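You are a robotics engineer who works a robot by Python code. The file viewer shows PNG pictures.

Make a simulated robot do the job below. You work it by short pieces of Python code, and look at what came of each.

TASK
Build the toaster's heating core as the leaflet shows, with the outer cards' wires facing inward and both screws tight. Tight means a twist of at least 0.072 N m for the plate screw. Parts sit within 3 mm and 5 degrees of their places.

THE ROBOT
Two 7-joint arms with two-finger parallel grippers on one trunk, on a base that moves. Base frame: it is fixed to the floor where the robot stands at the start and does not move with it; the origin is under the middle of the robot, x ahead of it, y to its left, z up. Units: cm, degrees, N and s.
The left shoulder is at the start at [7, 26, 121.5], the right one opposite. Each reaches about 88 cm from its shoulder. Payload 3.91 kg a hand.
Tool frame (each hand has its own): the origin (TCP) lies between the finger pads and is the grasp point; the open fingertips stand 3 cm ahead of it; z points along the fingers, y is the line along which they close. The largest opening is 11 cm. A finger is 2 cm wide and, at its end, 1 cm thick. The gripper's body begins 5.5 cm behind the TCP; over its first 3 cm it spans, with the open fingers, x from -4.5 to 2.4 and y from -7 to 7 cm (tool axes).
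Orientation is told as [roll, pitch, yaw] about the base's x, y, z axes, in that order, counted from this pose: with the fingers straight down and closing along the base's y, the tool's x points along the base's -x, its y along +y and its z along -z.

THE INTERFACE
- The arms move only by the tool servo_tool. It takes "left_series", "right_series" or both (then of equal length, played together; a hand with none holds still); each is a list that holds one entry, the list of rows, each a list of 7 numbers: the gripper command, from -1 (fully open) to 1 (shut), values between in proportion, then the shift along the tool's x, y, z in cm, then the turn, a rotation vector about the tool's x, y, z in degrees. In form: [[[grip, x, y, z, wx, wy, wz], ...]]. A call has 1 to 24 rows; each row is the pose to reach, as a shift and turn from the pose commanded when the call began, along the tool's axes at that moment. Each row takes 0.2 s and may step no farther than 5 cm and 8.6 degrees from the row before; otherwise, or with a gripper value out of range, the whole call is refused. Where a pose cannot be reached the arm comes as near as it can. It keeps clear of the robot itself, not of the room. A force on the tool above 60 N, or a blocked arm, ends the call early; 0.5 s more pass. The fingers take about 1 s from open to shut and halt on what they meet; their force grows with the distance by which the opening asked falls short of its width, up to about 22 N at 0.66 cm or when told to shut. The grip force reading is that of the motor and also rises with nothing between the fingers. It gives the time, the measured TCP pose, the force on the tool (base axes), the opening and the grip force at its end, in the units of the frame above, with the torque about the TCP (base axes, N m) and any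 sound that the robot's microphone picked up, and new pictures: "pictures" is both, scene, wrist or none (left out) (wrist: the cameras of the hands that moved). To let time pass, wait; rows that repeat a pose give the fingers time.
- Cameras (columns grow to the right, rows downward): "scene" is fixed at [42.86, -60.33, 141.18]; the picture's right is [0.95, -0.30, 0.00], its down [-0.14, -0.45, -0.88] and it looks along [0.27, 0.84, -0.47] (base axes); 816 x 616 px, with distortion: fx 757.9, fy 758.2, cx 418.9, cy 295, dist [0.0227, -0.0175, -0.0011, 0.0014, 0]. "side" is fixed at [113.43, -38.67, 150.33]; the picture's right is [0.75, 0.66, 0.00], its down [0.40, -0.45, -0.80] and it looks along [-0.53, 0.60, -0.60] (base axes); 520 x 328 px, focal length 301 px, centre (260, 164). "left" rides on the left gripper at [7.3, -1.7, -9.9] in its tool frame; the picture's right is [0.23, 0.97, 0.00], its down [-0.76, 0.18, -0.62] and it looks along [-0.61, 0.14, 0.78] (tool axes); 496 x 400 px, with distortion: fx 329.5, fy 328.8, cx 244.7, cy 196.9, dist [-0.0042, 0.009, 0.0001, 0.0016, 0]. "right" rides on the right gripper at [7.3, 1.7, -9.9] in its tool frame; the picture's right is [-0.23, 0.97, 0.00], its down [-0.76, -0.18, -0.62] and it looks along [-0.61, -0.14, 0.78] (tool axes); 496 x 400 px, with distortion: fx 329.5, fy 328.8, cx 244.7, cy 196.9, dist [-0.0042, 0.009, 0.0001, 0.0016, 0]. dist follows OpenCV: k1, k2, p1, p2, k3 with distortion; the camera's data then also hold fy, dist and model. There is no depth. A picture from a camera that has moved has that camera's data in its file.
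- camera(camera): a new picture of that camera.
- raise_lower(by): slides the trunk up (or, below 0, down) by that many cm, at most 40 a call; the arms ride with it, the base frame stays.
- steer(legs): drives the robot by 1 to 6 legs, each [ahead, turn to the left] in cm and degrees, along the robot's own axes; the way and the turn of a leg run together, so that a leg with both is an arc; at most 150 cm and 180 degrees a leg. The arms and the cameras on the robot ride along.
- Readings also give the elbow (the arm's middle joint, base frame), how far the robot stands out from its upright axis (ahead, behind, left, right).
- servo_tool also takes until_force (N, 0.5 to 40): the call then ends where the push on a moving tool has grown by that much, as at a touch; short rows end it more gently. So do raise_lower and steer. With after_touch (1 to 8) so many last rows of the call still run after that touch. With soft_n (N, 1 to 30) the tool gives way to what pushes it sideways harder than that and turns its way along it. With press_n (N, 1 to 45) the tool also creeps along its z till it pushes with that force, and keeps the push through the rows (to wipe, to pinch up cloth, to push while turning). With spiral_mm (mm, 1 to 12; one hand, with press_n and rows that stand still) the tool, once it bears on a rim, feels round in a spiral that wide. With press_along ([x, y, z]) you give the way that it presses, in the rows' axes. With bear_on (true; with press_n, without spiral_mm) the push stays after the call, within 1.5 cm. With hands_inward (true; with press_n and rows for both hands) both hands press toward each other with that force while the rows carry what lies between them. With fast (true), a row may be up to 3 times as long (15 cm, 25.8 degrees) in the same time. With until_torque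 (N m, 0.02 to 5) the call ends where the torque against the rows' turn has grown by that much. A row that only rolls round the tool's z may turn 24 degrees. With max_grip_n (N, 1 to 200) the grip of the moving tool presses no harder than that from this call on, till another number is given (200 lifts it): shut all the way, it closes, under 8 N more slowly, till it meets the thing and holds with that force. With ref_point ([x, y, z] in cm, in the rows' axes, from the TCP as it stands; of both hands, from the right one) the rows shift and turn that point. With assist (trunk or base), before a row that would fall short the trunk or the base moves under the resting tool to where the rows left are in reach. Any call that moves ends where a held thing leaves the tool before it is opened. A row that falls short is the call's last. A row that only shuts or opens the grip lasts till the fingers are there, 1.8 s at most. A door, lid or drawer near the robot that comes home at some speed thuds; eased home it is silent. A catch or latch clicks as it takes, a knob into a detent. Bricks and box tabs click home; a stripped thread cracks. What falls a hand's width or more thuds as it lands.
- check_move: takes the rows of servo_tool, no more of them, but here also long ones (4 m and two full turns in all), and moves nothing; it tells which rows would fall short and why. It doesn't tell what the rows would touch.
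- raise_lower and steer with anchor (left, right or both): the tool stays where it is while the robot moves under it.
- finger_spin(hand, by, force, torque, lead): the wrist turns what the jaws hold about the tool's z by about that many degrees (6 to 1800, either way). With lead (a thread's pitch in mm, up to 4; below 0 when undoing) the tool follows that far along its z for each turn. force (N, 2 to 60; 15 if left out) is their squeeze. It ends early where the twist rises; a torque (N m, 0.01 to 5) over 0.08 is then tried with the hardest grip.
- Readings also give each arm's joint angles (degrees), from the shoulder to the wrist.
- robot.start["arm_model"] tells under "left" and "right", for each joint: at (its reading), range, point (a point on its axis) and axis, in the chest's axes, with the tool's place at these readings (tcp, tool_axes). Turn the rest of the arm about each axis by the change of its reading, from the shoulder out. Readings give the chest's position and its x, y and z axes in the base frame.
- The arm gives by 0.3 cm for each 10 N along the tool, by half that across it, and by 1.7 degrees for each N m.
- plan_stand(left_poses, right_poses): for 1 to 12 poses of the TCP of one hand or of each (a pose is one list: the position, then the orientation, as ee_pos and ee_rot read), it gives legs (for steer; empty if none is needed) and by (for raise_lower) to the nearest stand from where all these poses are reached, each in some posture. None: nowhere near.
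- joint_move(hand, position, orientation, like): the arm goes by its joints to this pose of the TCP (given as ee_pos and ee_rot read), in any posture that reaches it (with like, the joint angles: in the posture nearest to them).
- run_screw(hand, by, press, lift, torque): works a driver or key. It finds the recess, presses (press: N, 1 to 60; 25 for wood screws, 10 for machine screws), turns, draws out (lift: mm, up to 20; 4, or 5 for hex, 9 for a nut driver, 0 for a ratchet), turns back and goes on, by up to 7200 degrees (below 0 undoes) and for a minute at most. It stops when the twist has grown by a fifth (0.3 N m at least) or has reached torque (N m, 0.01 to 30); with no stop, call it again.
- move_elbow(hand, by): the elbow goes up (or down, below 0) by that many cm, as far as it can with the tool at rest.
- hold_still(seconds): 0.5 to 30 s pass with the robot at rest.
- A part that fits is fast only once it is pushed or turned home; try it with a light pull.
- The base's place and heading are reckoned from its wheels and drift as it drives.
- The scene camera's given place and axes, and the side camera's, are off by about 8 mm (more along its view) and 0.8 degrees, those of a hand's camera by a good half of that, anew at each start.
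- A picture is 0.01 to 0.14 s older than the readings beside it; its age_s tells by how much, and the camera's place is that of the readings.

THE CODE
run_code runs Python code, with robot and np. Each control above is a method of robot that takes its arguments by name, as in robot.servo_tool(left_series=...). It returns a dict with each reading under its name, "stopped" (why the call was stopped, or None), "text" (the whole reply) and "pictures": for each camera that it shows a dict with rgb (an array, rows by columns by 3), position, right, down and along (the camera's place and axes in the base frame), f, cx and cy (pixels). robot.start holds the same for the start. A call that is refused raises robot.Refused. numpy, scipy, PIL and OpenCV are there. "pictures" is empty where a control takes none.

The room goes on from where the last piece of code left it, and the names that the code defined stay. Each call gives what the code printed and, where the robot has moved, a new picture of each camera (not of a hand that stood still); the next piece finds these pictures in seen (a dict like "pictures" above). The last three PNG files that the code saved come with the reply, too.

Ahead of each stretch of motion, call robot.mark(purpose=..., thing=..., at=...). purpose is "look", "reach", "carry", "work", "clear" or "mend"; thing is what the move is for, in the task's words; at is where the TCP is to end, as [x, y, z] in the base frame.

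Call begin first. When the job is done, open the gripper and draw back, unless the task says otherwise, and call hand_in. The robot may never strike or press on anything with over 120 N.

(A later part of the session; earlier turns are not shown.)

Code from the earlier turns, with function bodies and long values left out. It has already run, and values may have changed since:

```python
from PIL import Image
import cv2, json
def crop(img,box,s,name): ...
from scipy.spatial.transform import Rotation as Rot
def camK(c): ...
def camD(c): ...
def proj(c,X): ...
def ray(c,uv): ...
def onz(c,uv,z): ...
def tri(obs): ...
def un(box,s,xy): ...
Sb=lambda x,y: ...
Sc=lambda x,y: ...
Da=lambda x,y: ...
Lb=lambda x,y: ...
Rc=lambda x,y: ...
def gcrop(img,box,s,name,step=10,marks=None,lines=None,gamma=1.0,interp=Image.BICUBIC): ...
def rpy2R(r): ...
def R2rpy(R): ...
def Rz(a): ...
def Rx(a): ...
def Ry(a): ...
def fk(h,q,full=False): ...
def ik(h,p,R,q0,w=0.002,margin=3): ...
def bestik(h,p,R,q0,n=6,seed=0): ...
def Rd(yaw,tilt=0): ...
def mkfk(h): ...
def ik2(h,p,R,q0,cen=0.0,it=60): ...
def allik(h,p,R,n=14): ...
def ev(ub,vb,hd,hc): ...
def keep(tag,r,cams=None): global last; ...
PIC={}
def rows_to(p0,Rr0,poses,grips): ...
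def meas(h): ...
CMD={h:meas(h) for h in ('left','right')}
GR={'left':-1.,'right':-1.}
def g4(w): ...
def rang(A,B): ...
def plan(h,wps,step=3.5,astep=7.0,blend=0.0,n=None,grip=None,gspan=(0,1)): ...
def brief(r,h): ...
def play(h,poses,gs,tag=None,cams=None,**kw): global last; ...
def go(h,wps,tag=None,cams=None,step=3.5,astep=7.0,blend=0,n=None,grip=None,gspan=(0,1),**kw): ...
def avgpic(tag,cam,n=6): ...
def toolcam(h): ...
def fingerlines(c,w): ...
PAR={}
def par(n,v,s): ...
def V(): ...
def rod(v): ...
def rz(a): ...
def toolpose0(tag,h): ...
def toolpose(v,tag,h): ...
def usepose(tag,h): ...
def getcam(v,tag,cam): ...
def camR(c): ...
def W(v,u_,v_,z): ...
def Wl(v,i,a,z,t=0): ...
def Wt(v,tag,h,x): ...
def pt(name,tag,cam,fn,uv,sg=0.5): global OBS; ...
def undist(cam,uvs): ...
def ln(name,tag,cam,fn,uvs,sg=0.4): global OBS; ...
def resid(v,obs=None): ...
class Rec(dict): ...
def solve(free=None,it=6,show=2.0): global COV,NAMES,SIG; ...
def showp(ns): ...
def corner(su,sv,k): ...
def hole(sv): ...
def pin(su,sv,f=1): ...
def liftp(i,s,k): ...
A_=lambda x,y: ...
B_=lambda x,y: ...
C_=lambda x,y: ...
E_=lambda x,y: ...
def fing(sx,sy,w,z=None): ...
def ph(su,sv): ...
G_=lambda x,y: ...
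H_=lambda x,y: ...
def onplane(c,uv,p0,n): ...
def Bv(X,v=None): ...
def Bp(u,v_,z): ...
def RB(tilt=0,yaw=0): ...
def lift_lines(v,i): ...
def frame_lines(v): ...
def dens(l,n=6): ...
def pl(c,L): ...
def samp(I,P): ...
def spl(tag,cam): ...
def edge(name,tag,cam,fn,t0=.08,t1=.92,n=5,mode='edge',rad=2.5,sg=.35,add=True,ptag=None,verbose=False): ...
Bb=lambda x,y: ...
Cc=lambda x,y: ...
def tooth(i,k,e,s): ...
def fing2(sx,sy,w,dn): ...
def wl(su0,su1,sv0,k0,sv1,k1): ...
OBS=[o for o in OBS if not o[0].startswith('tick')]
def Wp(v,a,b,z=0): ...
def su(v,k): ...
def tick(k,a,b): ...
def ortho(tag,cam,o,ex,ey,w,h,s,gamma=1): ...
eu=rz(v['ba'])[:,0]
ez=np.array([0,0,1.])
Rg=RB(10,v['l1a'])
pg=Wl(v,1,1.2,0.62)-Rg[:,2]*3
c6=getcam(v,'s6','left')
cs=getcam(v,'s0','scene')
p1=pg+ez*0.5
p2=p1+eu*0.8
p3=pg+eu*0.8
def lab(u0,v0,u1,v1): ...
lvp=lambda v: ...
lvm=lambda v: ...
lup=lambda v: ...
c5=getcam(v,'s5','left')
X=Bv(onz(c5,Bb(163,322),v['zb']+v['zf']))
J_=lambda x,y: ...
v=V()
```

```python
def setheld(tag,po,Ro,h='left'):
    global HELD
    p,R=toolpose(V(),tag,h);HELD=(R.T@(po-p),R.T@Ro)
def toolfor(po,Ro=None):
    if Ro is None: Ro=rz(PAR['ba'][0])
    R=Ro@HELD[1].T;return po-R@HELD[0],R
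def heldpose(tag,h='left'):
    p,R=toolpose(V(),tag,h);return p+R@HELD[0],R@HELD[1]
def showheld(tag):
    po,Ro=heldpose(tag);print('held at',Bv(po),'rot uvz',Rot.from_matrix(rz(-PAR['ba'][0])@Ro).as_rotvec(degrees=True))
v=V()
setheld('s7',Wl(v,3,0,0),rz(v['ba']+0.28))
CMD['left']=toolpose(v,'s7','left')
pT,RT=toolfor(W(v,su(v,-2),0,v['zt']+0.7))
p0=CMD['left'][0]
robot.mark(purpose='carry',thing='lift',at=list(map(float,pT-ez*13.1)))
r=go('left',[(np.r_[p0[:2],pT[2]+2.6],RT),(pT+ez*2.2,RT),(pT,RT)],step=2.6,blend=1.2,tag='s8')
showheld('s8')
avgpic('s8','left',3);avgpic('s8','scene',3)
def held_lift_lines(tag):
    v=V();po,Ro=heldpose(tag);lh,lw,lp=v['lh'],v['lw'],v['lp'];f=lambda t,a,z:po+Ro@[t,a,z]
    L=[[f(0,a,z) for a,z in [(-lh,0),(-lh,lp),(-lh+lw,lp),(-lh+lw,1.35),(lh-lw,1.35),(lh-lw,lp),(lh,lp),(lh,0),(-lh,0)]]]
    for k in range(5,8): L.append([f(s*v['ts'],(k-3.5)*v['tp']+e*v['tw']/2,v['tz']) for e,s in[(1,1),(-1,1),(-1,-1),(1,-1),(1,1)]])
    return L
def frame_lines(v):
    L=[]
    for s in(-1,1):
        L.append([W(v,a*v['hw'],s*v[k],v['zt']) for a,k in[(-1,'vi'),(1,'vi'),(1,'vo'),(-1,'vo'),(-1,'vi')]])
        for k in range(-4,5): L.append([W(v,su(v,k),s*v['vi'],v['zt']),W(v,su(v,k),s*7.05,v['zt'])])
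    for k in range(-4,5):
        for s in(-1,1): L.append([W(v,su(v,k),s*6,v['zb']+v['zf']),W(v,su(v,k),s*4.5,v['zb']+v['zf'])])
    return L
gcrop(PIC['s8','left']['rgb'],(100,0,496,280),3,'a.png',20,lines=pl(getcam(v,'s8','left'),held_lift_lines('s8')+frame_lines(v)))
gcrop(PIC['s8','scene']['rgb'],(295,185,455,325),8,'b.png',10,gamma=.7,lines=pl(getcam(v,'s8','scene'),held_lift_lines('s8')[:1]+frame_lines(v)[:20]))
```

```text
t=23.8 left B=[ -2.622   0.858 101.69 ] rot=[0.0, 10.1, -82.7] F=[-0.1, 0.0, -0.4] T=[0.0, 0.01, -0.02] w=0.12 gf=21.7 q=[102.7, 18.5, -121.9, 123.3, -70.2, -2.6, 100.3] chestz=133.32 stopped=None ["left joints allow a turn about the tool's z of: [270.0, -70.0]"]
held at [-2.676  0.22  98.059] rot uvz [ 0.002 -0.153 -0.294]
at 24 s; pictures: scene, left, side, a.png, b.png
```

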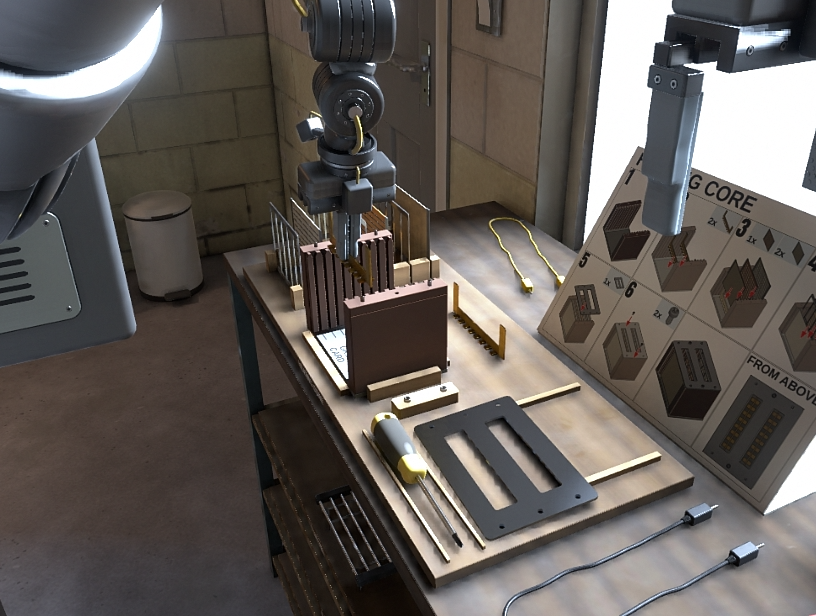

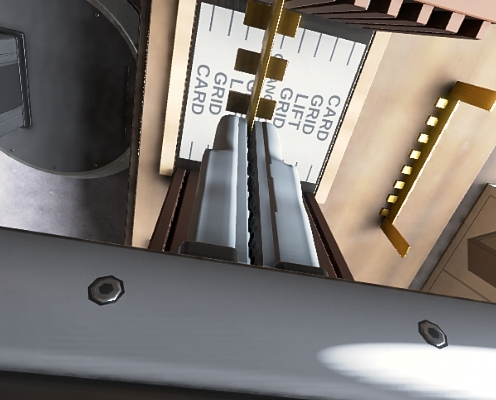

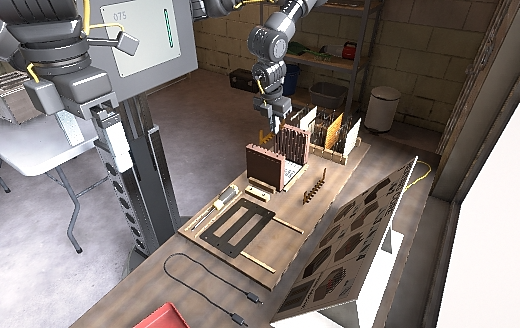

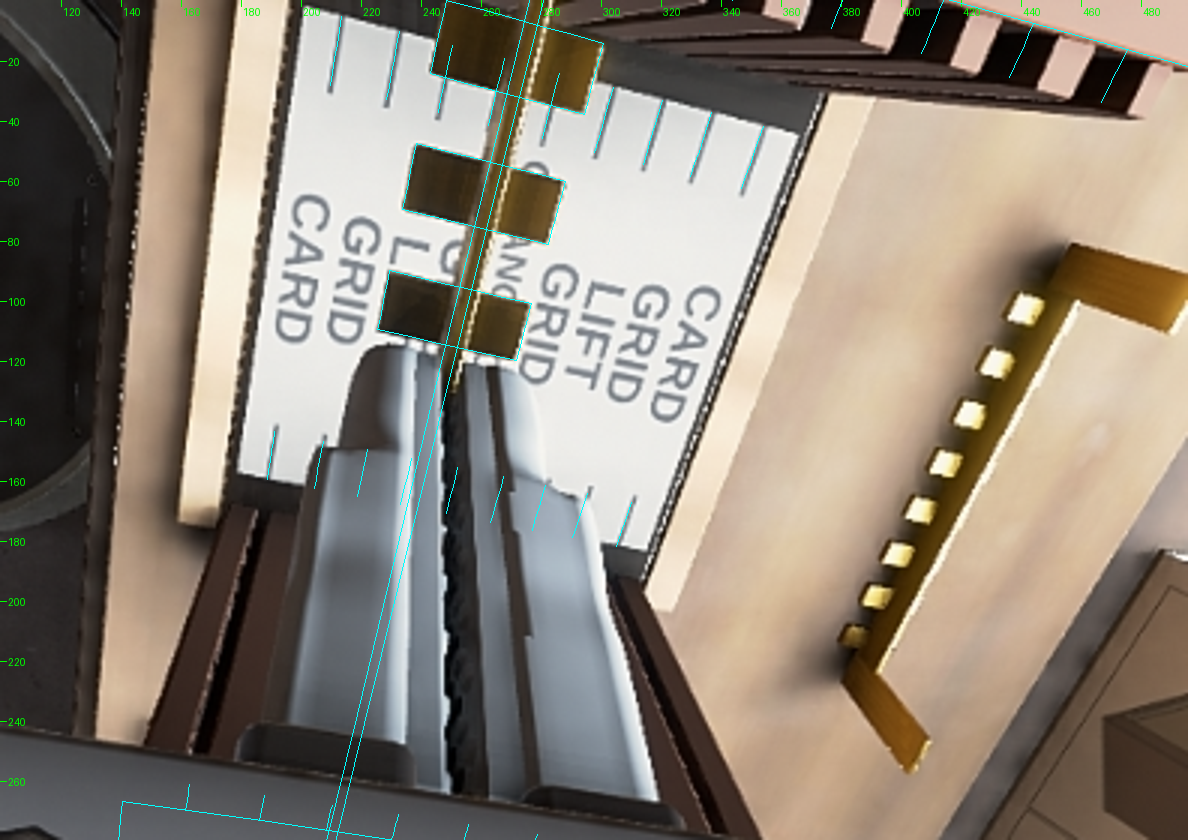

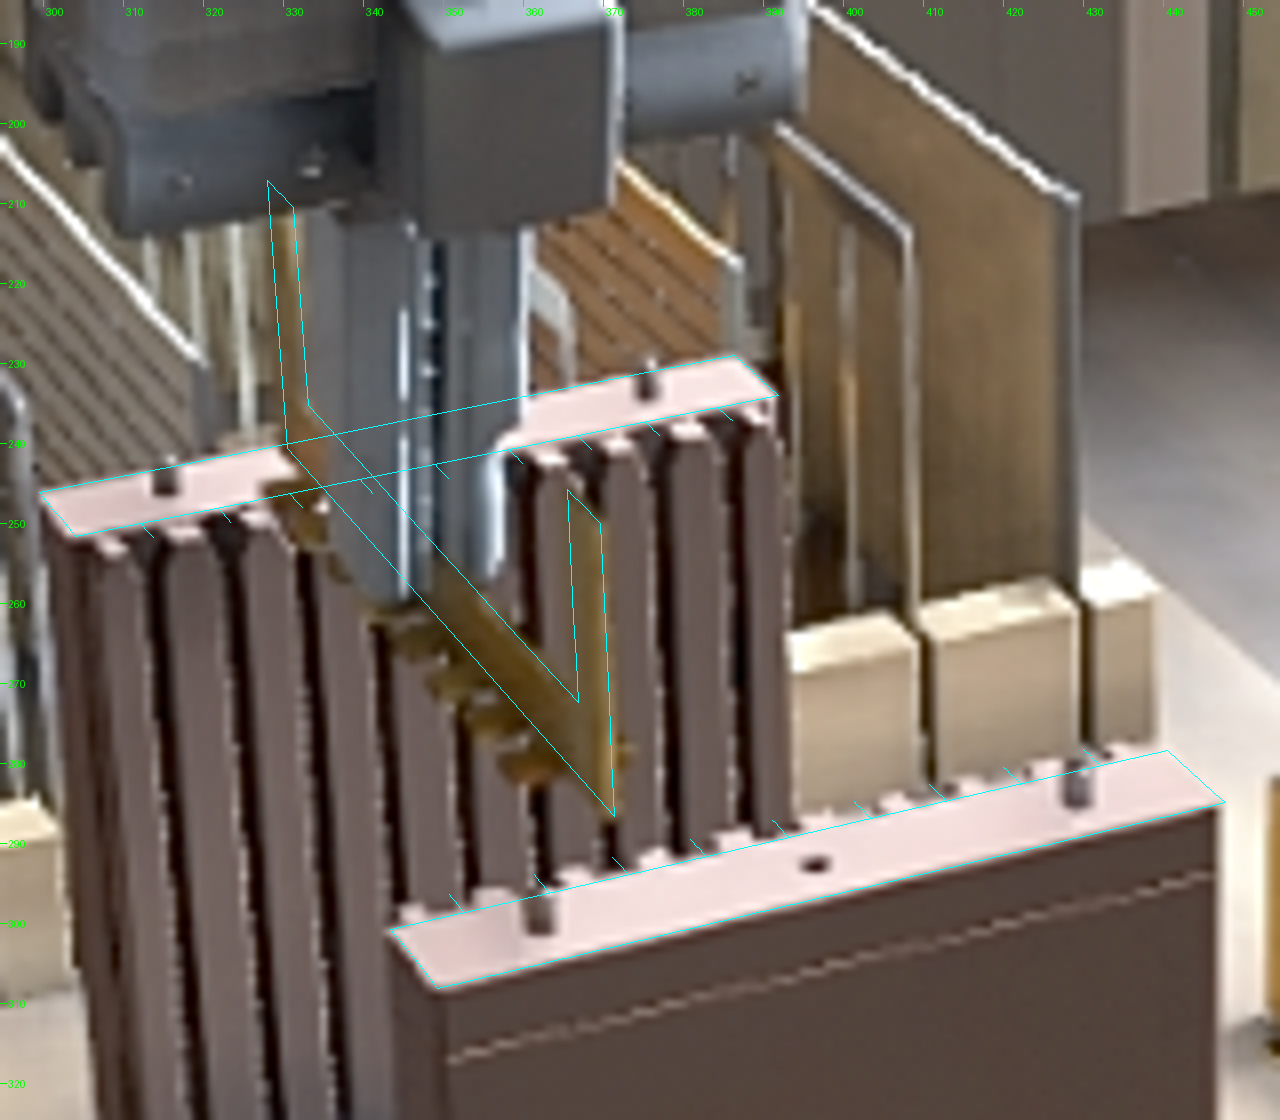

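```python
t='s8'
for rep in range(2):
    for k in (-4,-3,1,2,3,4): edge(f'tick+{k}',t,'left',tick(k,4.8,5.8),n=1,mode='dark',rad=4,verbose=rep)
    for k in (-4,4): edge(f'tick-{k}',t,'left',tick(k,-4.8,-5.8),n=1,mode='dark',rad=4,verbose=rep)
    edge('lab+a',t,'left',lab(1.5,lvp,6,lvp),n=3,rad=3,verbose=rep);edge('lab+b',t,'left',lab(-6,lvp,-3.5,lvp),n=2,rad=3,verbose=rep)
    edge('lab-a',t,'left',lab(4.8,lvm,6.1,lvm),n=1,rad=3,verbose=rep);edge('lab-b',t,'left',lab(-6.1,lvm,-4.5,lvm),n=1,rad=3,verbose=rep)
    for k in(3,4): edge(f'w+i{k}',t,'left',(lambda k:lambda v:(W(v,su(v,k)-.25,v['vi'],v['zt']),W(v,su(v,k)+.25,v['vi'],v['zt'])))(k),n=1,rad=3,verbose=rep)
    solve()
pt('l2-to',t,'left',liftp(2,-1,'to'),un((100,0),3,(918,771)),.7);pt('l2+ti',t,'left',liftp(2,1,'ti'),un((100,0),3,(1172,332)),.7);pt('l2+b',t,'left',liftp(2,1,'b'),un((100,0),3,(1072,243)),.7)
solve()
showp('bx by ba zb zt zf vi lv lv0 lh l3u l3v l2u l2v l2a')
v=V();setheld('s7',Wl(v,3,0,0),rz(v['ba']+0.28));showheld('s8')
```

```text
rms 0.52 347
  big ('c-+o', 's4', 'left') [-1.07 -0.43]
  big ('c++o', 's0', 'scene') [-1.24 -0.37]
  big ('plate hole mid +y', 's0', 'scene') [0.35 1.04]
tick+-4 s8 left [-0.1]
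tick+-3 s8 left [-0.09]
tick+1 s8 left [0.02]
tick+2 s8 left [0.07]
tick+3 s8 left [0.05]
tick+4 s8 left [0.1]
tick--4 s8 left [0.1]
tick-4 s8 left [-0.19]
lab+a s8 left [-0.09 -0.09 -0.13]
lab+b s8 left [0.03 0.03]
lab-a s8 left [-0.17]
lab-b s8 left [-0.07]
w+i3 s8 left [0.11]
w+i4 s8 left [0.07]
rms 0.52 347
  big ('c-+o', 's4', 'left') [-1.07 -0.43]
  big ('c++o', 's0', 'scene') [-1.24 -0.37]
  big ('plate hole mid +y', 's0', 'scene') [0.35 1.04]
rms 0.56 353
  big ('c-+o', 's4', 'left') [-1.1  -0.43]
  big ('c-+i', 's4', 'left') [0.44 1.07]
  big ('plate hole mid +y', 's0', 'scene') [0.35 1.04]
  big ('l2-to', 's8', 'left') [-2.38  0.51]
bx=63.43±0.03  by=26.77±0.03  ba=7.62±0.09  zb=83.77±0.10  zt=97.23±0.09  zf=1.00±0.07  vi=7.63±0.03  lv=6.00±0.02  lv0=-0.00±0.02  lh=7.50±0.02  l3u=9.92±0.03  l3v=1.70±0.03  l2u=15.24±0.04  l2v=-2.37±0.03  l2a=-0.54±0.18
held at [-2.696  0.208 98.06 ] rot uvz [-0.035 -0.137 -0.324]
at 24 s; pictures: none, as the robot has not moved
```

```python
def insert(tag0,k,zs,tag,uf=5,du=0,dv=0,**kw):
    v=V();CMD['left']=toolpose(v,tag0,'left')
    poses=[toolfor(W(v,su(v,k)+du,dv,z)) for z in zs]
    r=play('left',poses,[GR['left']]*len(poses),tag=tag,until_force=uf,**kw);showheld(tag);return r
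zt=v['zt'];zf=v['zb']+v['zf']
zs=[zt+.7,zt+.5,zt+.3,zt+.1,zt-.1,zt-.3,zt-.55,zt-.9]+list(np.linspace(zt-1.5,zf+.8,10))+[zf+.45,zf+.2,zf+.05,zf-.1]
robot.mark(purpose='carry',thing='lift',at=list(map(float,toolfor(W(v,su(v,-2),0,zf))[0])))
r=insert('s8',-2,zs,'s9');print(zf)
```

```text
t=31.3 left B=[-2.664  0.29  88.35 ] rot=[-0.1, 9.8, -82.3] F=[0.2, 1.1, 0.2] T=[0.09, 0.0, 0.0] w=0.12 gf=22.0 q=[84.1, 16.4, -125.8, 107.2, -65.4, -15.8, 90.5] chestz=133.66 stopped=stopped in row 22 (left hand): the force on the tool changed by as much as was asked; the commanded pose now lies on the row's line, as far along as the tool got ["left joints allow a turn about the tool's z of: [270.0, -80.0]", "stopped in row 22 (left hand): the force on the tool changed by as much as was asked; the commanded pose now lies on the row's line, as far along as the tool got"]
held at [-2.692 -0.164 84.789] rot uvz [-0.299  0.019  0.144]
84.77269411021902
at 31 s; pictures: scene, left, side
```

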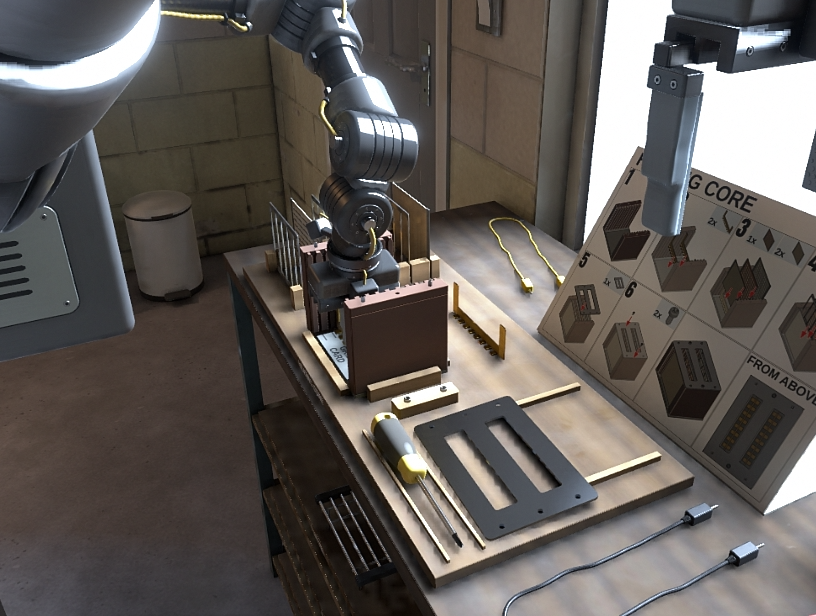

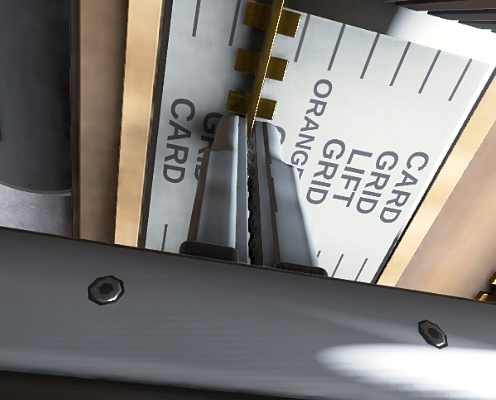

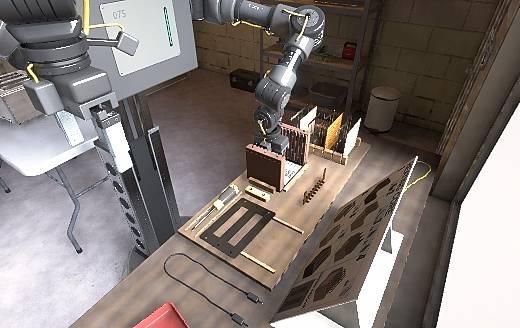

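```python
v=V()
CMD['left']=toolpose(v,'s9','left');p0,Rr=CMD['left']
robot.mark(purpose='clear',thing='lift',at=list(map(float,p0+ez*2.5)))
r=play('left',[(p0,Rr),(p0+ez*.6,Rr),(p0+ez*2.0,Rr)],[g4(1.8)]*3,tag='s10',cams=['left'])
Rg=RB(10,v['l2a']);pg=Wl(v,2,1.2,0.62)-Rg[:,2]*3
robot.mark(purpose='reach',thing='second lift',at=list(map(float,pg)))
b0=Bv(p0);bg=Bv(pg)
poses,gs=plan('left',[(W(v,b0[0]+1,b0[1],93),Rr),(W(v,9,b0[1],93.5),Rg),(pg+ez*5,Rg),(pg,Rg)],step=2.5,blend=1.0,grip=g4(2.2))
r=play('left',poses+[poses[-1]]*2,gs+[gs[-1],1.0],tag='s11')
print(Bv(pg),Bv(toolpose(v,'s11','left')[0]),R2rpy(toolpose(v,'s11','left')[1]))
avgpic('s11','left',3)
gcrop(PIC['s11','left']['rgb'],(170,0,330,170),7,'a.png',10,gamma=.8)
Image.fromarray(PIC['s10','left']['rgb']).resize((992,800),Image.BICUBIC).save('b.png')
```

```text
t=32.5 left B=[-2.537  0.263 90.49 ] rot=[0.0, 9.7, -82.2] F=[-0.8, 0.0, 0.4] T=[0.01, 0.0, 0.0] w=1.84 gf=0.1 q=[86.3, 17.0, -124.7, 109.9, -67.1, -14.6, 92.2] chestz=133.66 stopped=None ["left joints allow a turn about the tool's z of: [270.0, -80.0]"]
t=36.2 left B=[15.291 -1.619 87.26 ] rot=[0.1, 9.9, -83.2] F=[-0.5, 0.8, -0.1] T=[-0.03, 0.0, -0.01] w=0.18 gf=22.2 q=[81.8, 3.5, -127.4, 57.1, -61.5, 7.0, 58.1] chestz=133.96 stopped=None ["left joints allow a turn about the tool's z of: [240.0, -130.0]"]
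[15.25  -1.687 87.343] [15.252 -1.64  87.315] [  0.07    9.866 -83.186]
at 36 s; pictures: scene, left, side, a.png, b.png
```

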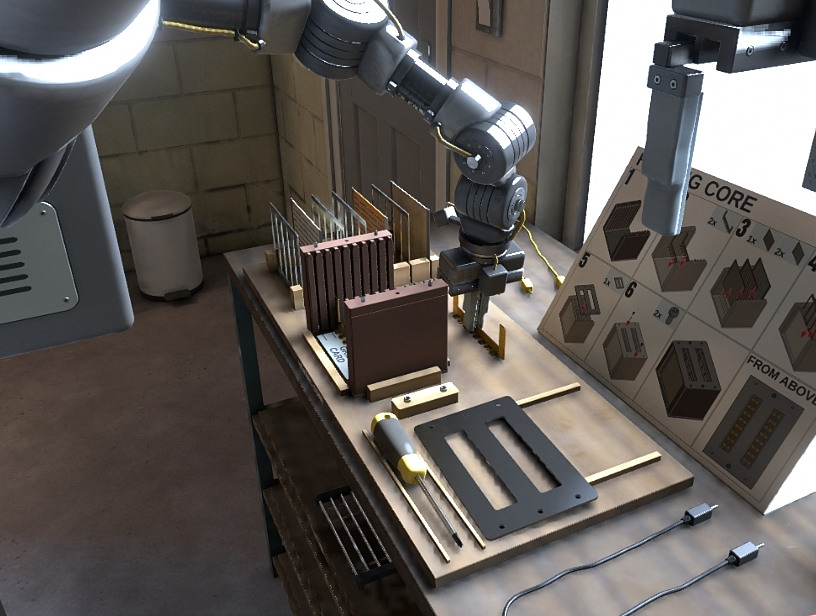

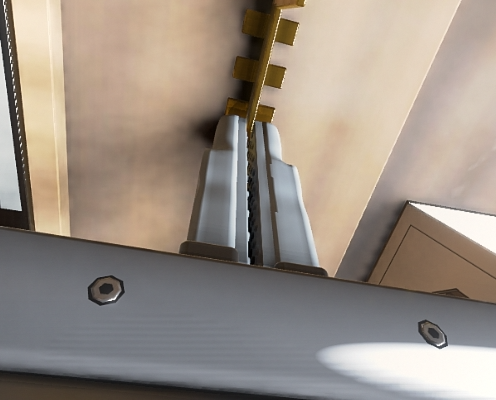

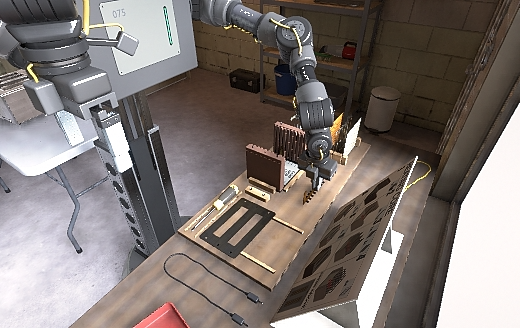

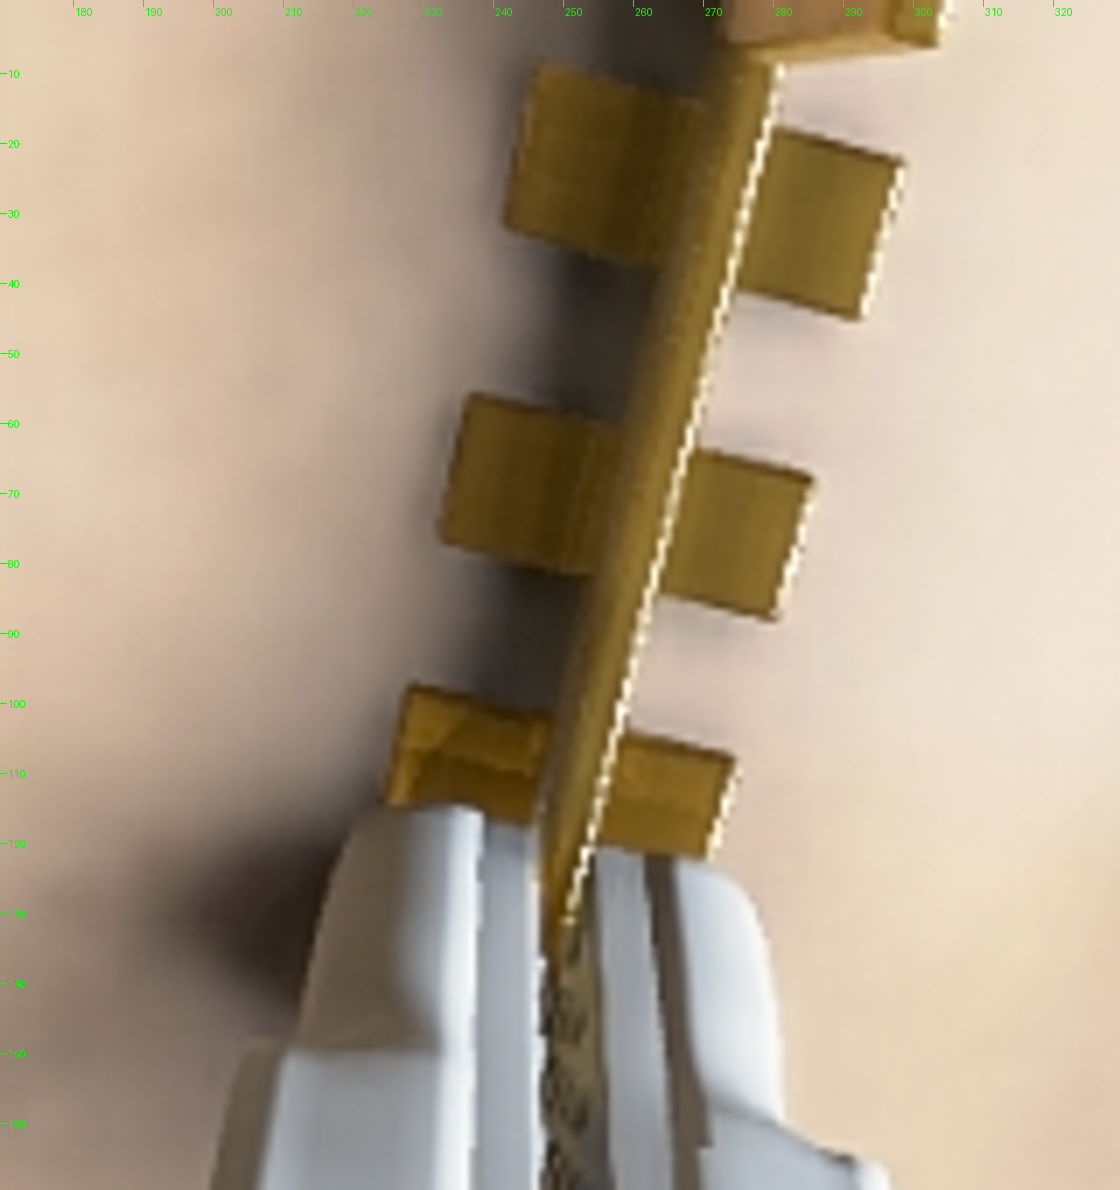

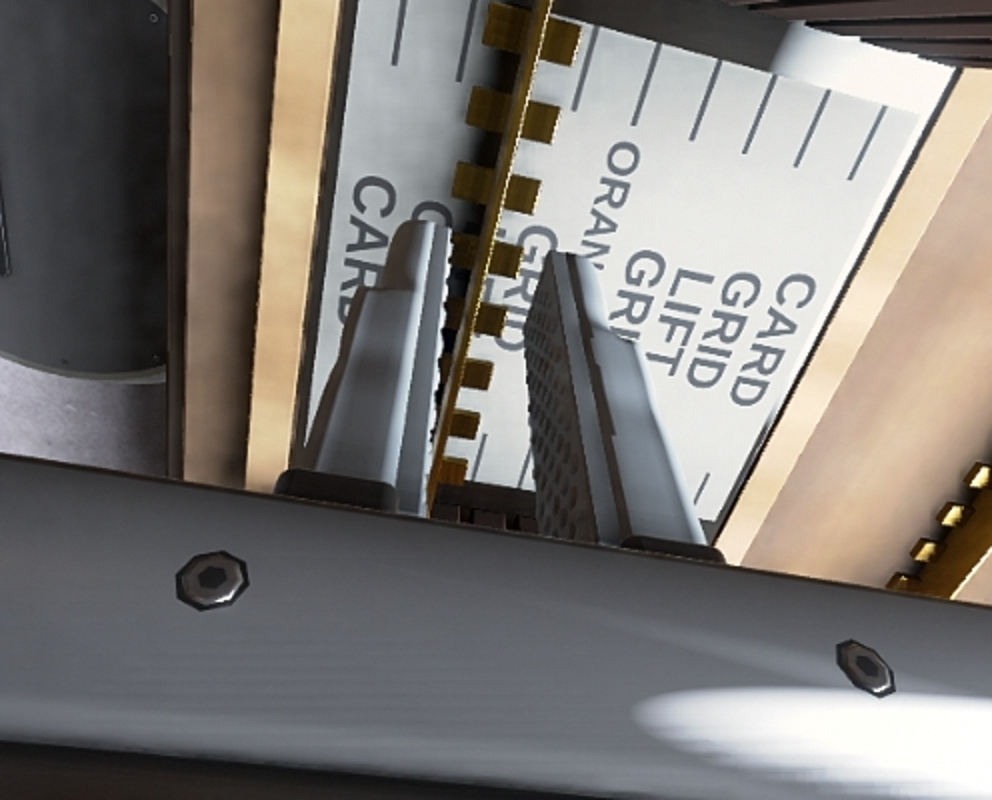

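```python
for n,x,s in(('l4u',15.24,1),('l4v',-2.37,1),('l4a',-.7,3)):par(n,x,s)
for (k,s),(a,b) in {(7,1):((908,159),(865,322)),(6,1):((819,478),(779,623)),(5,1):((740,757),None),(7,-1):((533,62),(501,227)),(6,-1):((468,391),(437,541)),(5,-1):((408,682),None)}.items():
    pt(f't{k}{s}a','s11','left',tooth(4,k,1,s),J_(*a),.6)
    if b: pt(f't{k}{s}b','s11','left',tooth(4,k,-1,s),J_(*b),.6)
OBS=[o for o in OBS if o[:2]!=('l2-to','s8')]
solve(show=3);showp('l4u l4v l4a l2u l2v l2a bx by ba')
v=V();setheld('s11',Wl(v,4,0,0),rz(v['ba']+(v['l4a']-.8)/2))
CMD['left']=toolpose(v,'s11','left')
pT,RT=toolfor(W(v,su(v,2),0,v['zt']+0.7))
p0=CMD['left'][0]
robot.mark(purpose='carry',thing='second lift',at=list(map(float,pT-ez*13.1)))
r=go('left',[(p0+ez*6,RT),(W(v,11.5,-.5,pT[2]+2.4),RT),(pT+ez*2.2,RT),(pT,RT)],step=2.6,blend=1.2,tag='s12')
showheld('s12')
avgpic('s12','left',2)
gcrop(PIC['s12','left']['rgb'],(60,0,456,280),3,'a.png',20,lines=pl(getcam(v,'s12','left'),held_lift_lines('s12')+frame_lines(v)))
gcrop(PIC['s12','scene']['rgb'],(295,185,455,325),8,'b.png',10,gamma=.7,lines=pl(getcam(v,'s12','scene'),held_lift_lines('s12')[:1]+frame_lines(v)[:20]))
```

```text
rms 0.53 371
l4u=15.24±0.05  l4v=-2.44±0.05  l4a=-0.73±0.28  l2u=15.23±0.04  l2v=-2.38±0.03  l2a=-0.72±0.19  bx=63.43±0.03  by=26.76±0.03  ba=7.62±0.09
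t=39.5 left B=[  2.697   0.704 101.48 ] rot=[-0.3, 10.2, -82.2] F=[0.5, -0.3, -0.1] T=[0.0, 0.0, -0.03] w=0.15 gf=21.9 q=[100.3, 18.9, -119.9, 110.1, -72.1, 0.4, 88.6] chestz=133.72 stopped=None ["left joints allow a turn about the tool's z of: [260.0, -80.0]"]
held at [ 2.743 -0.026 98.007] rot uvz [0.365 0.231 0.299]
at 40 s; pictures: scene, left, side, a.png, b.png
```

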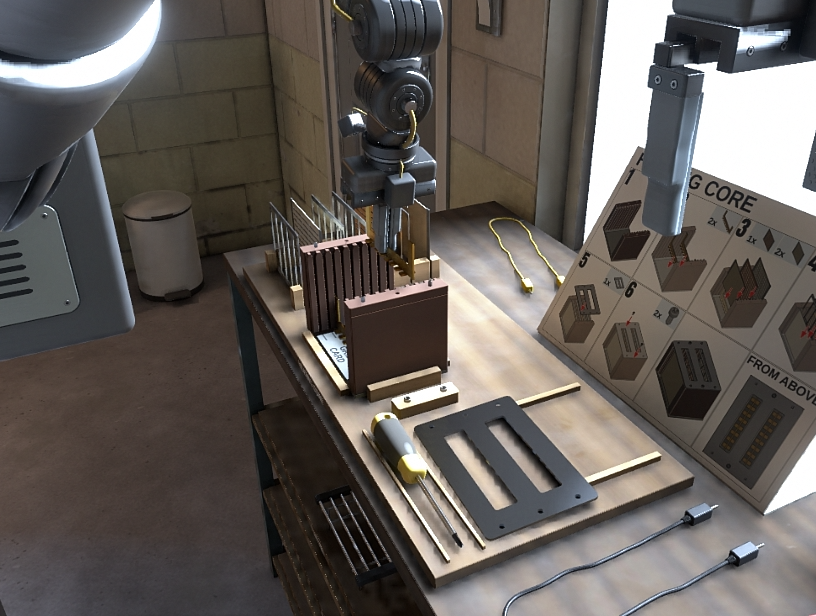

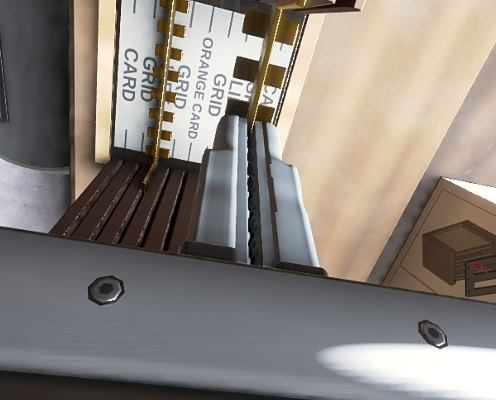

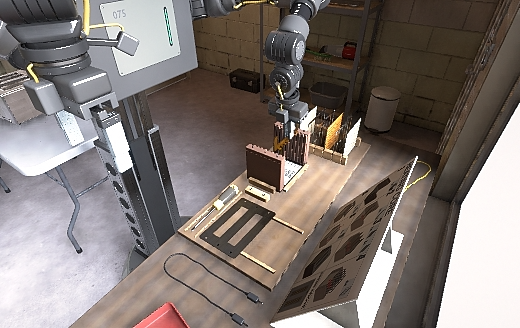

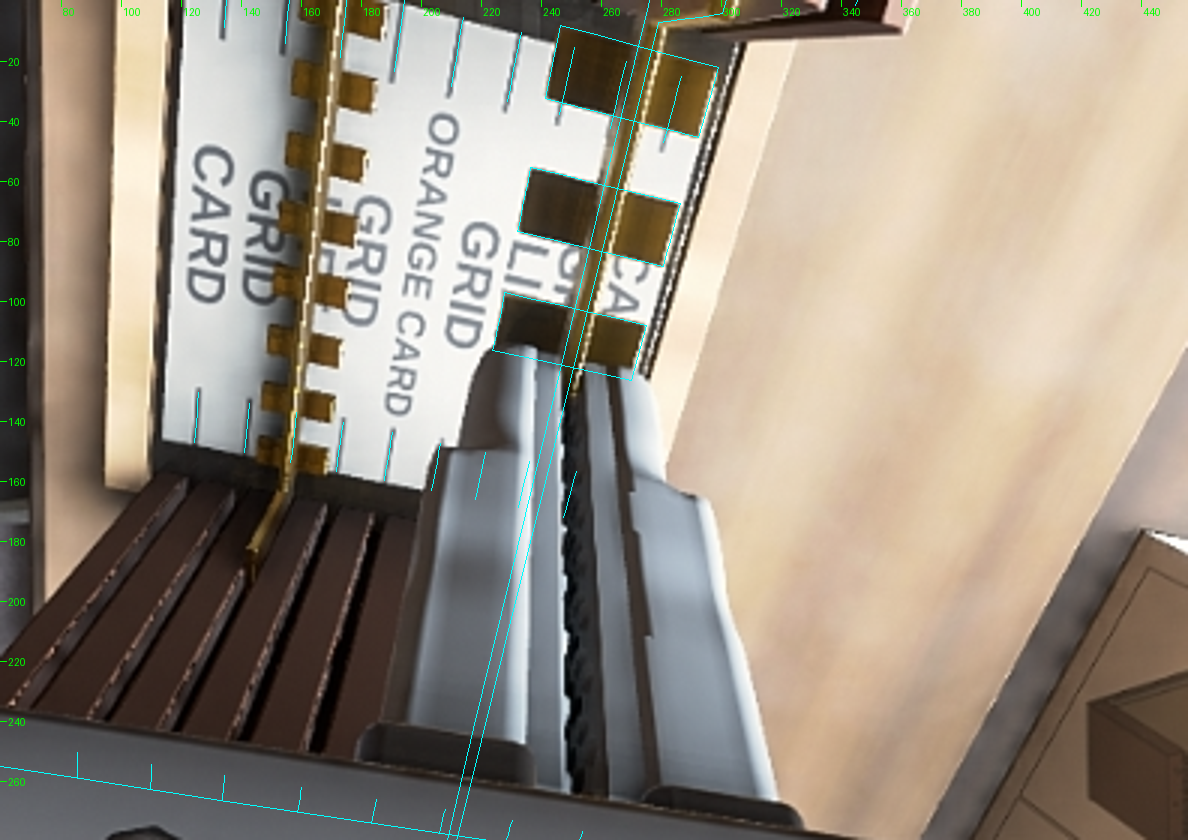

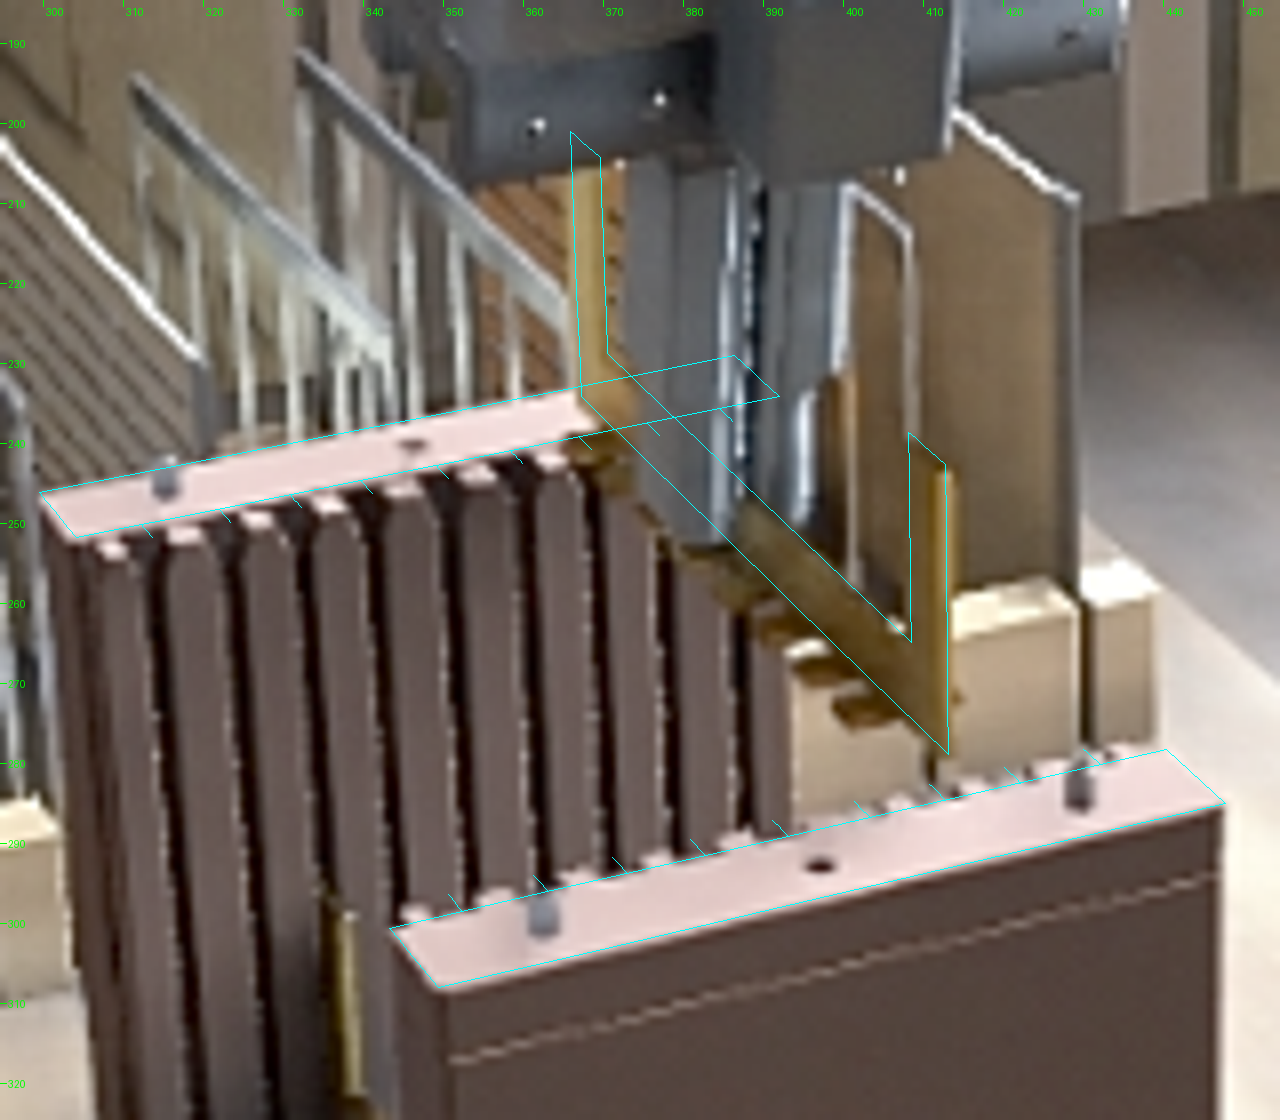

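```python
def shift2(A,B,box,mask=None):
    x0,y0,x1,y1=box
    f=lambda I:cv2.GaussianBlur(np.asarray(I,np.float32).mean(2),(0,0),.8)
    a=f(A)[y0:y1,x0:x1];b=f(B)
    M=np.array([[1,0,x0],[0,1,y0]],np.float32)
    cc,M=cv2.findTransformECC(a,b,M,cv2.MOTION_TRANSLATION,(3,100,1e-6),None,1)
    return M[:,2]-[x0,y0],cc
def frameshift(tag,ref='s4'):
    v=V();c=getcam(v,'s0','scene');out=[]
    for box,X in [((388,288,405,297),hole(-1)(v)),((342,294,372,314),W(v,-5.5,-8.6,v['zt'])),((424,281,450,294),W(v,5.5,-8.6,v['zt'])),((338,237,356,244),hole(1)(v)),((298,241,324,258),W(v,-5.5,8.6,v['zt']))]:
        try:
            d,cc=shift2(PIC[ref,'scene']['rgb'],PIC[tag,'scene']['rgb'],box);uv=proj(c,X)[0]
            print(tag,box,'px',d.round(2),'cc',round(cc,3),'duv',(Bv(onz(c,uv+d,X[2]))-Bv(X))[:2])
        except Exception as e: print(box,'fail')
for t in('s7','s11','s12'): frameshift(t)
t='s12'
for k in (-4,-3,-1,0,1): edge(f'tick+{k}',t,'left',tick(k,4.8,5.6),n=1,mode='dark',rad=4,verbose=1,add=False)
for k in (-4,-3,-1,0): edge(f'tick-{k}',t,'left',tick(k,-4.8,-5.8),n=1,mode='dark',rad=4,verbose=1,add=False)
edge('lab+a',t,'left',lab(-.5,lvp,1.8,lvp),n=2,rad=4,verbose=1,add=False);edge('lab-b',t,'left',lab(-6.1,lvm,-4.2,lvm),n=1,rad=3,verbose=1,add=False);edge('lab-b',t,'left',lab(-1.5,lvm,.8,lvm),n=1,rad=3,verbose=1,add=False);
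```

```text
s7 (388, 288, 405, 297) px [0.04 0.08] cc 0.992 duv [-0.004 -0.022]
s7 (342, 294, 372, 314) px [-0.01  0.13] cc 0.997 duv [-0.013 -0.029]
s7 (424, 281, 450, 294) px [-0.98  0.75] cc 0.849 duv [-0.2   -0.126]
s7 (338, 237, 356, 244) px [ 0.01 -0.11] cc 0.991 duv [0.015 0.035]
s7 (298, 241, 324, 258) px [-0.12 -0.16] cc 0.99 duv [0.002 0.056]
s11 (388, 288, 405, 297) px [0.52 0.23] cc 0.988 duv [ 0.034 -0.082]
s11 (342, 294, 372, 314) px [0.48 0.36] cc 0.989 duv [ 0.019 -0.11 ]
s11 (424, 281, 450, 294) px [-0.6   0.95] cc 0.882 duv [-0.181 -0.195]
s11 (338, 237, 356, 244) px [0.08 0.26] cc 0.988 duv [-0.02  -0.088]
s11 (298, 241, 324, 258) px [-0.04  0.21] cc 0.99 duv [-0.027 -0.064]
s12 (388, 288, 405, 297) px [0.6  0.29] cc 0.937 duv [ 0.036 -0.099]
s12 (342, 294, 372, 314) px [0.45 0.29] cc 0.992 duv [ 0.023 -0.09 ]
s12 (424, 281, 450, 294) px [0.4  0.18] cc 0.999 duv [ 0.023 -0.067]
s12 (338, 237, 356, 244) px [-0.02  0.18] cc 0.962 duv [-0.024 -0.054]
s12 (298, 241, 324, 258) px [-0.01  0.24] cc 0.99 duv [-0.026 -0.074]
tick+-4 s12 left [-0.96]
tick+-3 s12 left [-0.68]
tick+-1 s12 left [-0.65]
tick+0 s12 left [-0.56]
tick+1 s12 left [-0.45]
tick--4 s12 left [0.1]
tick--3 s12 left [0.07]
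tick--1 s12 left [0.06]
tick-0 s12 left [0.03]
lab+a s12 left [0.65 0.54]
lab-b s12 left [0.67]
lab-b s12 left [0.51]
at 40 s; pictures: none, as the robot has not moved
```

```python
FO=np.array([0,-.08,.17])
def Wf(u,v_,z): return W(V(),*(rz(FO[2])@[u,v_,z]+[FO[0],FO[1],0]))
def Rf(): return rz(PAR['ba'][0]+FO[2])
def blendcmd(tag,a=.6,h='left'):
    p,R=toolpose(V(),tag,h);p0,Rc=CMD[h]
    CMD[h]=(p0+a*(p-p0),Rot.from_rotvec(a*Rot.from_matrix(R@Rc.T).as_rotvec()).as_matrix()@Rc)
def insert(k,zs,tag,uf=5,du=0,dv=0,**kw):
    v=V()
    poses=[toolfor(Wf(su(v,k)+du,dv,z),Rf()) for z in zs]
    r=play('left',poses,[GR['left']]*len(poses),tag=tag,until_force=uf,**kw);showheld(tag);return r
blendcmd('s12',.6)
zs=[zt+.6,zt+.35,zt+.1,zt-.15,zt-.45,zt-.9]+list(np.linspace(zt-1.5,zf+.8,10))+[zf+.45,zf+.2,zf+.05,zf-.08]
r=insert(2,zs,'s13',dv=.03)
```

```text
t=46.5 left B=[ 2.781  0.733 88.3  ] rot=[0.4, 9.9, -82.1] F=[-0.5, 0.4, 0.4] T=[0.0, 0.02, 0.0] w=0.15 gf=22.1 q=[83.7, 16.8, -122.5, 96.3, -66.2, -11.7, 80.2] chestz=133.47 stopped=stopped in row 20 (left hand): the force on the tool changed by as much as was asked; the commanded pose now lies on the row's line, as far along as the tool got ["left joints allow a turn about the tool's z of: [260.0, -90.0]", "stopped in row 20 (left hand): the force on the tool changed by as much as was asked; the commanded pose now lies on the row's line, as far along as the tool got"]
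held at [ 2.766 -0.136 84.792] rot uvz [ 0.013 -0.271  0.243]
at 46 s; pictures: scene, left, side
```

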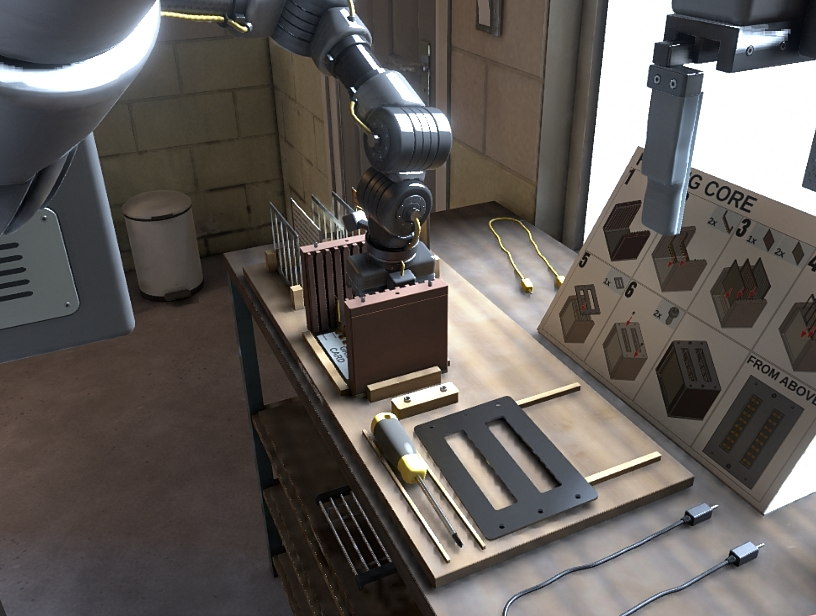

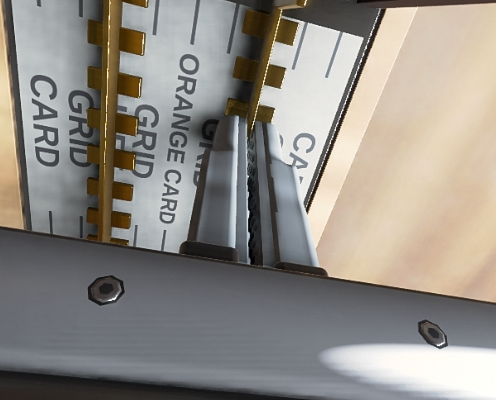

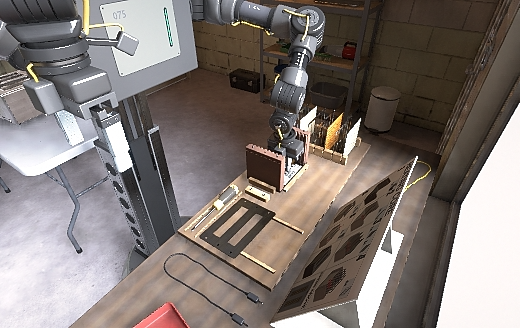

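```python
# rack parts 1..7 (near to far); top corners
for i in range(1,8):
    par(f'r{i}u',-5+3.6*(i-1),1);par(f'r{i}v',23.3,1);par(f'r{i}a',0,1);par(f'r{i}z',96,1)
par('rh',7.5,.05)
def rk(i,s,dz=0): return lambda v:W(v,*(np.array([v[f'r{i}u'],v[f'r{i}v'],v[f'r{i}z']+dz])+rz(v[f'r{i}a'])@[0,s*v['rh'],0]))
sc={1:((122,170),(232,300)),2:((205,152),(320,281)),3:((289,140),(416,268)),4:((371,125),(504,250)),5:((450,110),(588,231)),6:((529,97),(675,215)),7:((604,84),(757,199))}
l2={1:((1273,206),(701,58)),2:((1241,343),(696,206)),3:((1208,462),(694,335)),4:((1185,573),(688,459)),5:((1162,677),(683,570)),6:((1138,767),(683,668)),7:((1116,857),(676,766))}
l0={1:((1098,390),(655,353)),2:((1084,478),(661,442)),3:((1066,547),(667,513)),4:((1054,614),(668,583)),5:((1045,677),None)}
for i in range(1,8):
    for s,j in((1,0),(-1,1)):
        pt(f'r{i}{s}','s0','scene',rk(i,s),Sb(*sc[i][j]),.6);pt(f'r{i}{s}','s2','left',rk(i,s),G_(*l2[i][j]),.6)
        if i in l0 and l0[i][j]: pt(f'r{i}{s}','s0','left',rk(i,s),Lb(*l0[i][j]),.6)
solve()
for i in range(1,8): showp([f'r{i}{x}' for x in 'uvaz'])
showp('rh bx by ba zt zb')
v=V()
RL=[[rk(i,1,-12)(v),rk(i,1)(v),rk(i,-1)(v),rk(i,-1,-12)(v)] for i in range(1,8)]
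gcrop(PIC['s4','scene']['rgb'],(255,170,445,320),7,'a.png',10,gamma=.7,lines=pl(getcam(v,'s0','scene'),RL))
gcrop(PIC['s2','left']['rgb'],(120,0,280,180),7,'b.png',10,lines=pl(getcam(v,'s2','left'),RL))
gcrop(PIC['s0','left']['rgb'],(150,115,290,275),7,'c.png',10)
```

```text
rms 0.54 445
  big ('c-+o', 's4', 'left') [-1.05 -0.44]
  big ('c++o', 's0', 'scene') [-1.22 -0.34]
  big ('plate hole mid +y', 's0', 'scene') [0.34 1.03]
r1u=-4.81±0.05  r1v=23.95±0.05  r1a=-0.05±0.28  r1z=95.75±0.11
r2u=-1.23±0.06  r2v=24.01±0.05  r2a=-0.41±0.29  r2z=95.96±0.11
r3u=2.38±0.06  r3v=23.96±0.06  r3a=-0.41±0.31  r3z=95.76±0.11
r4u=5.96±0.06  r4v=23.96±0.06  r4a=-0.27±0.32  r4z=95.82±0.11
r5u=9.52±0.07  r5v=24.02±0.07  r5a=-0.40±0.36  r5z=95.93±0.12
r6u=13.10±0.08  r6v=24.03±0.08  r6a=-0.20±0.40  r6z=95.82±0.12
r7u=16.69±0.08  r7v=23.99±0.08  r7a=-0.08±0.41  r7z=95.89±0.12
rh=7.48±0.02  bx=63.43±0.03  by=26.77±0.03  ba=7.61±0.09  zt=97.24±0.08  zb=83.79±0.10
at 46 s; pictures: a.png, b.png, c.png
```

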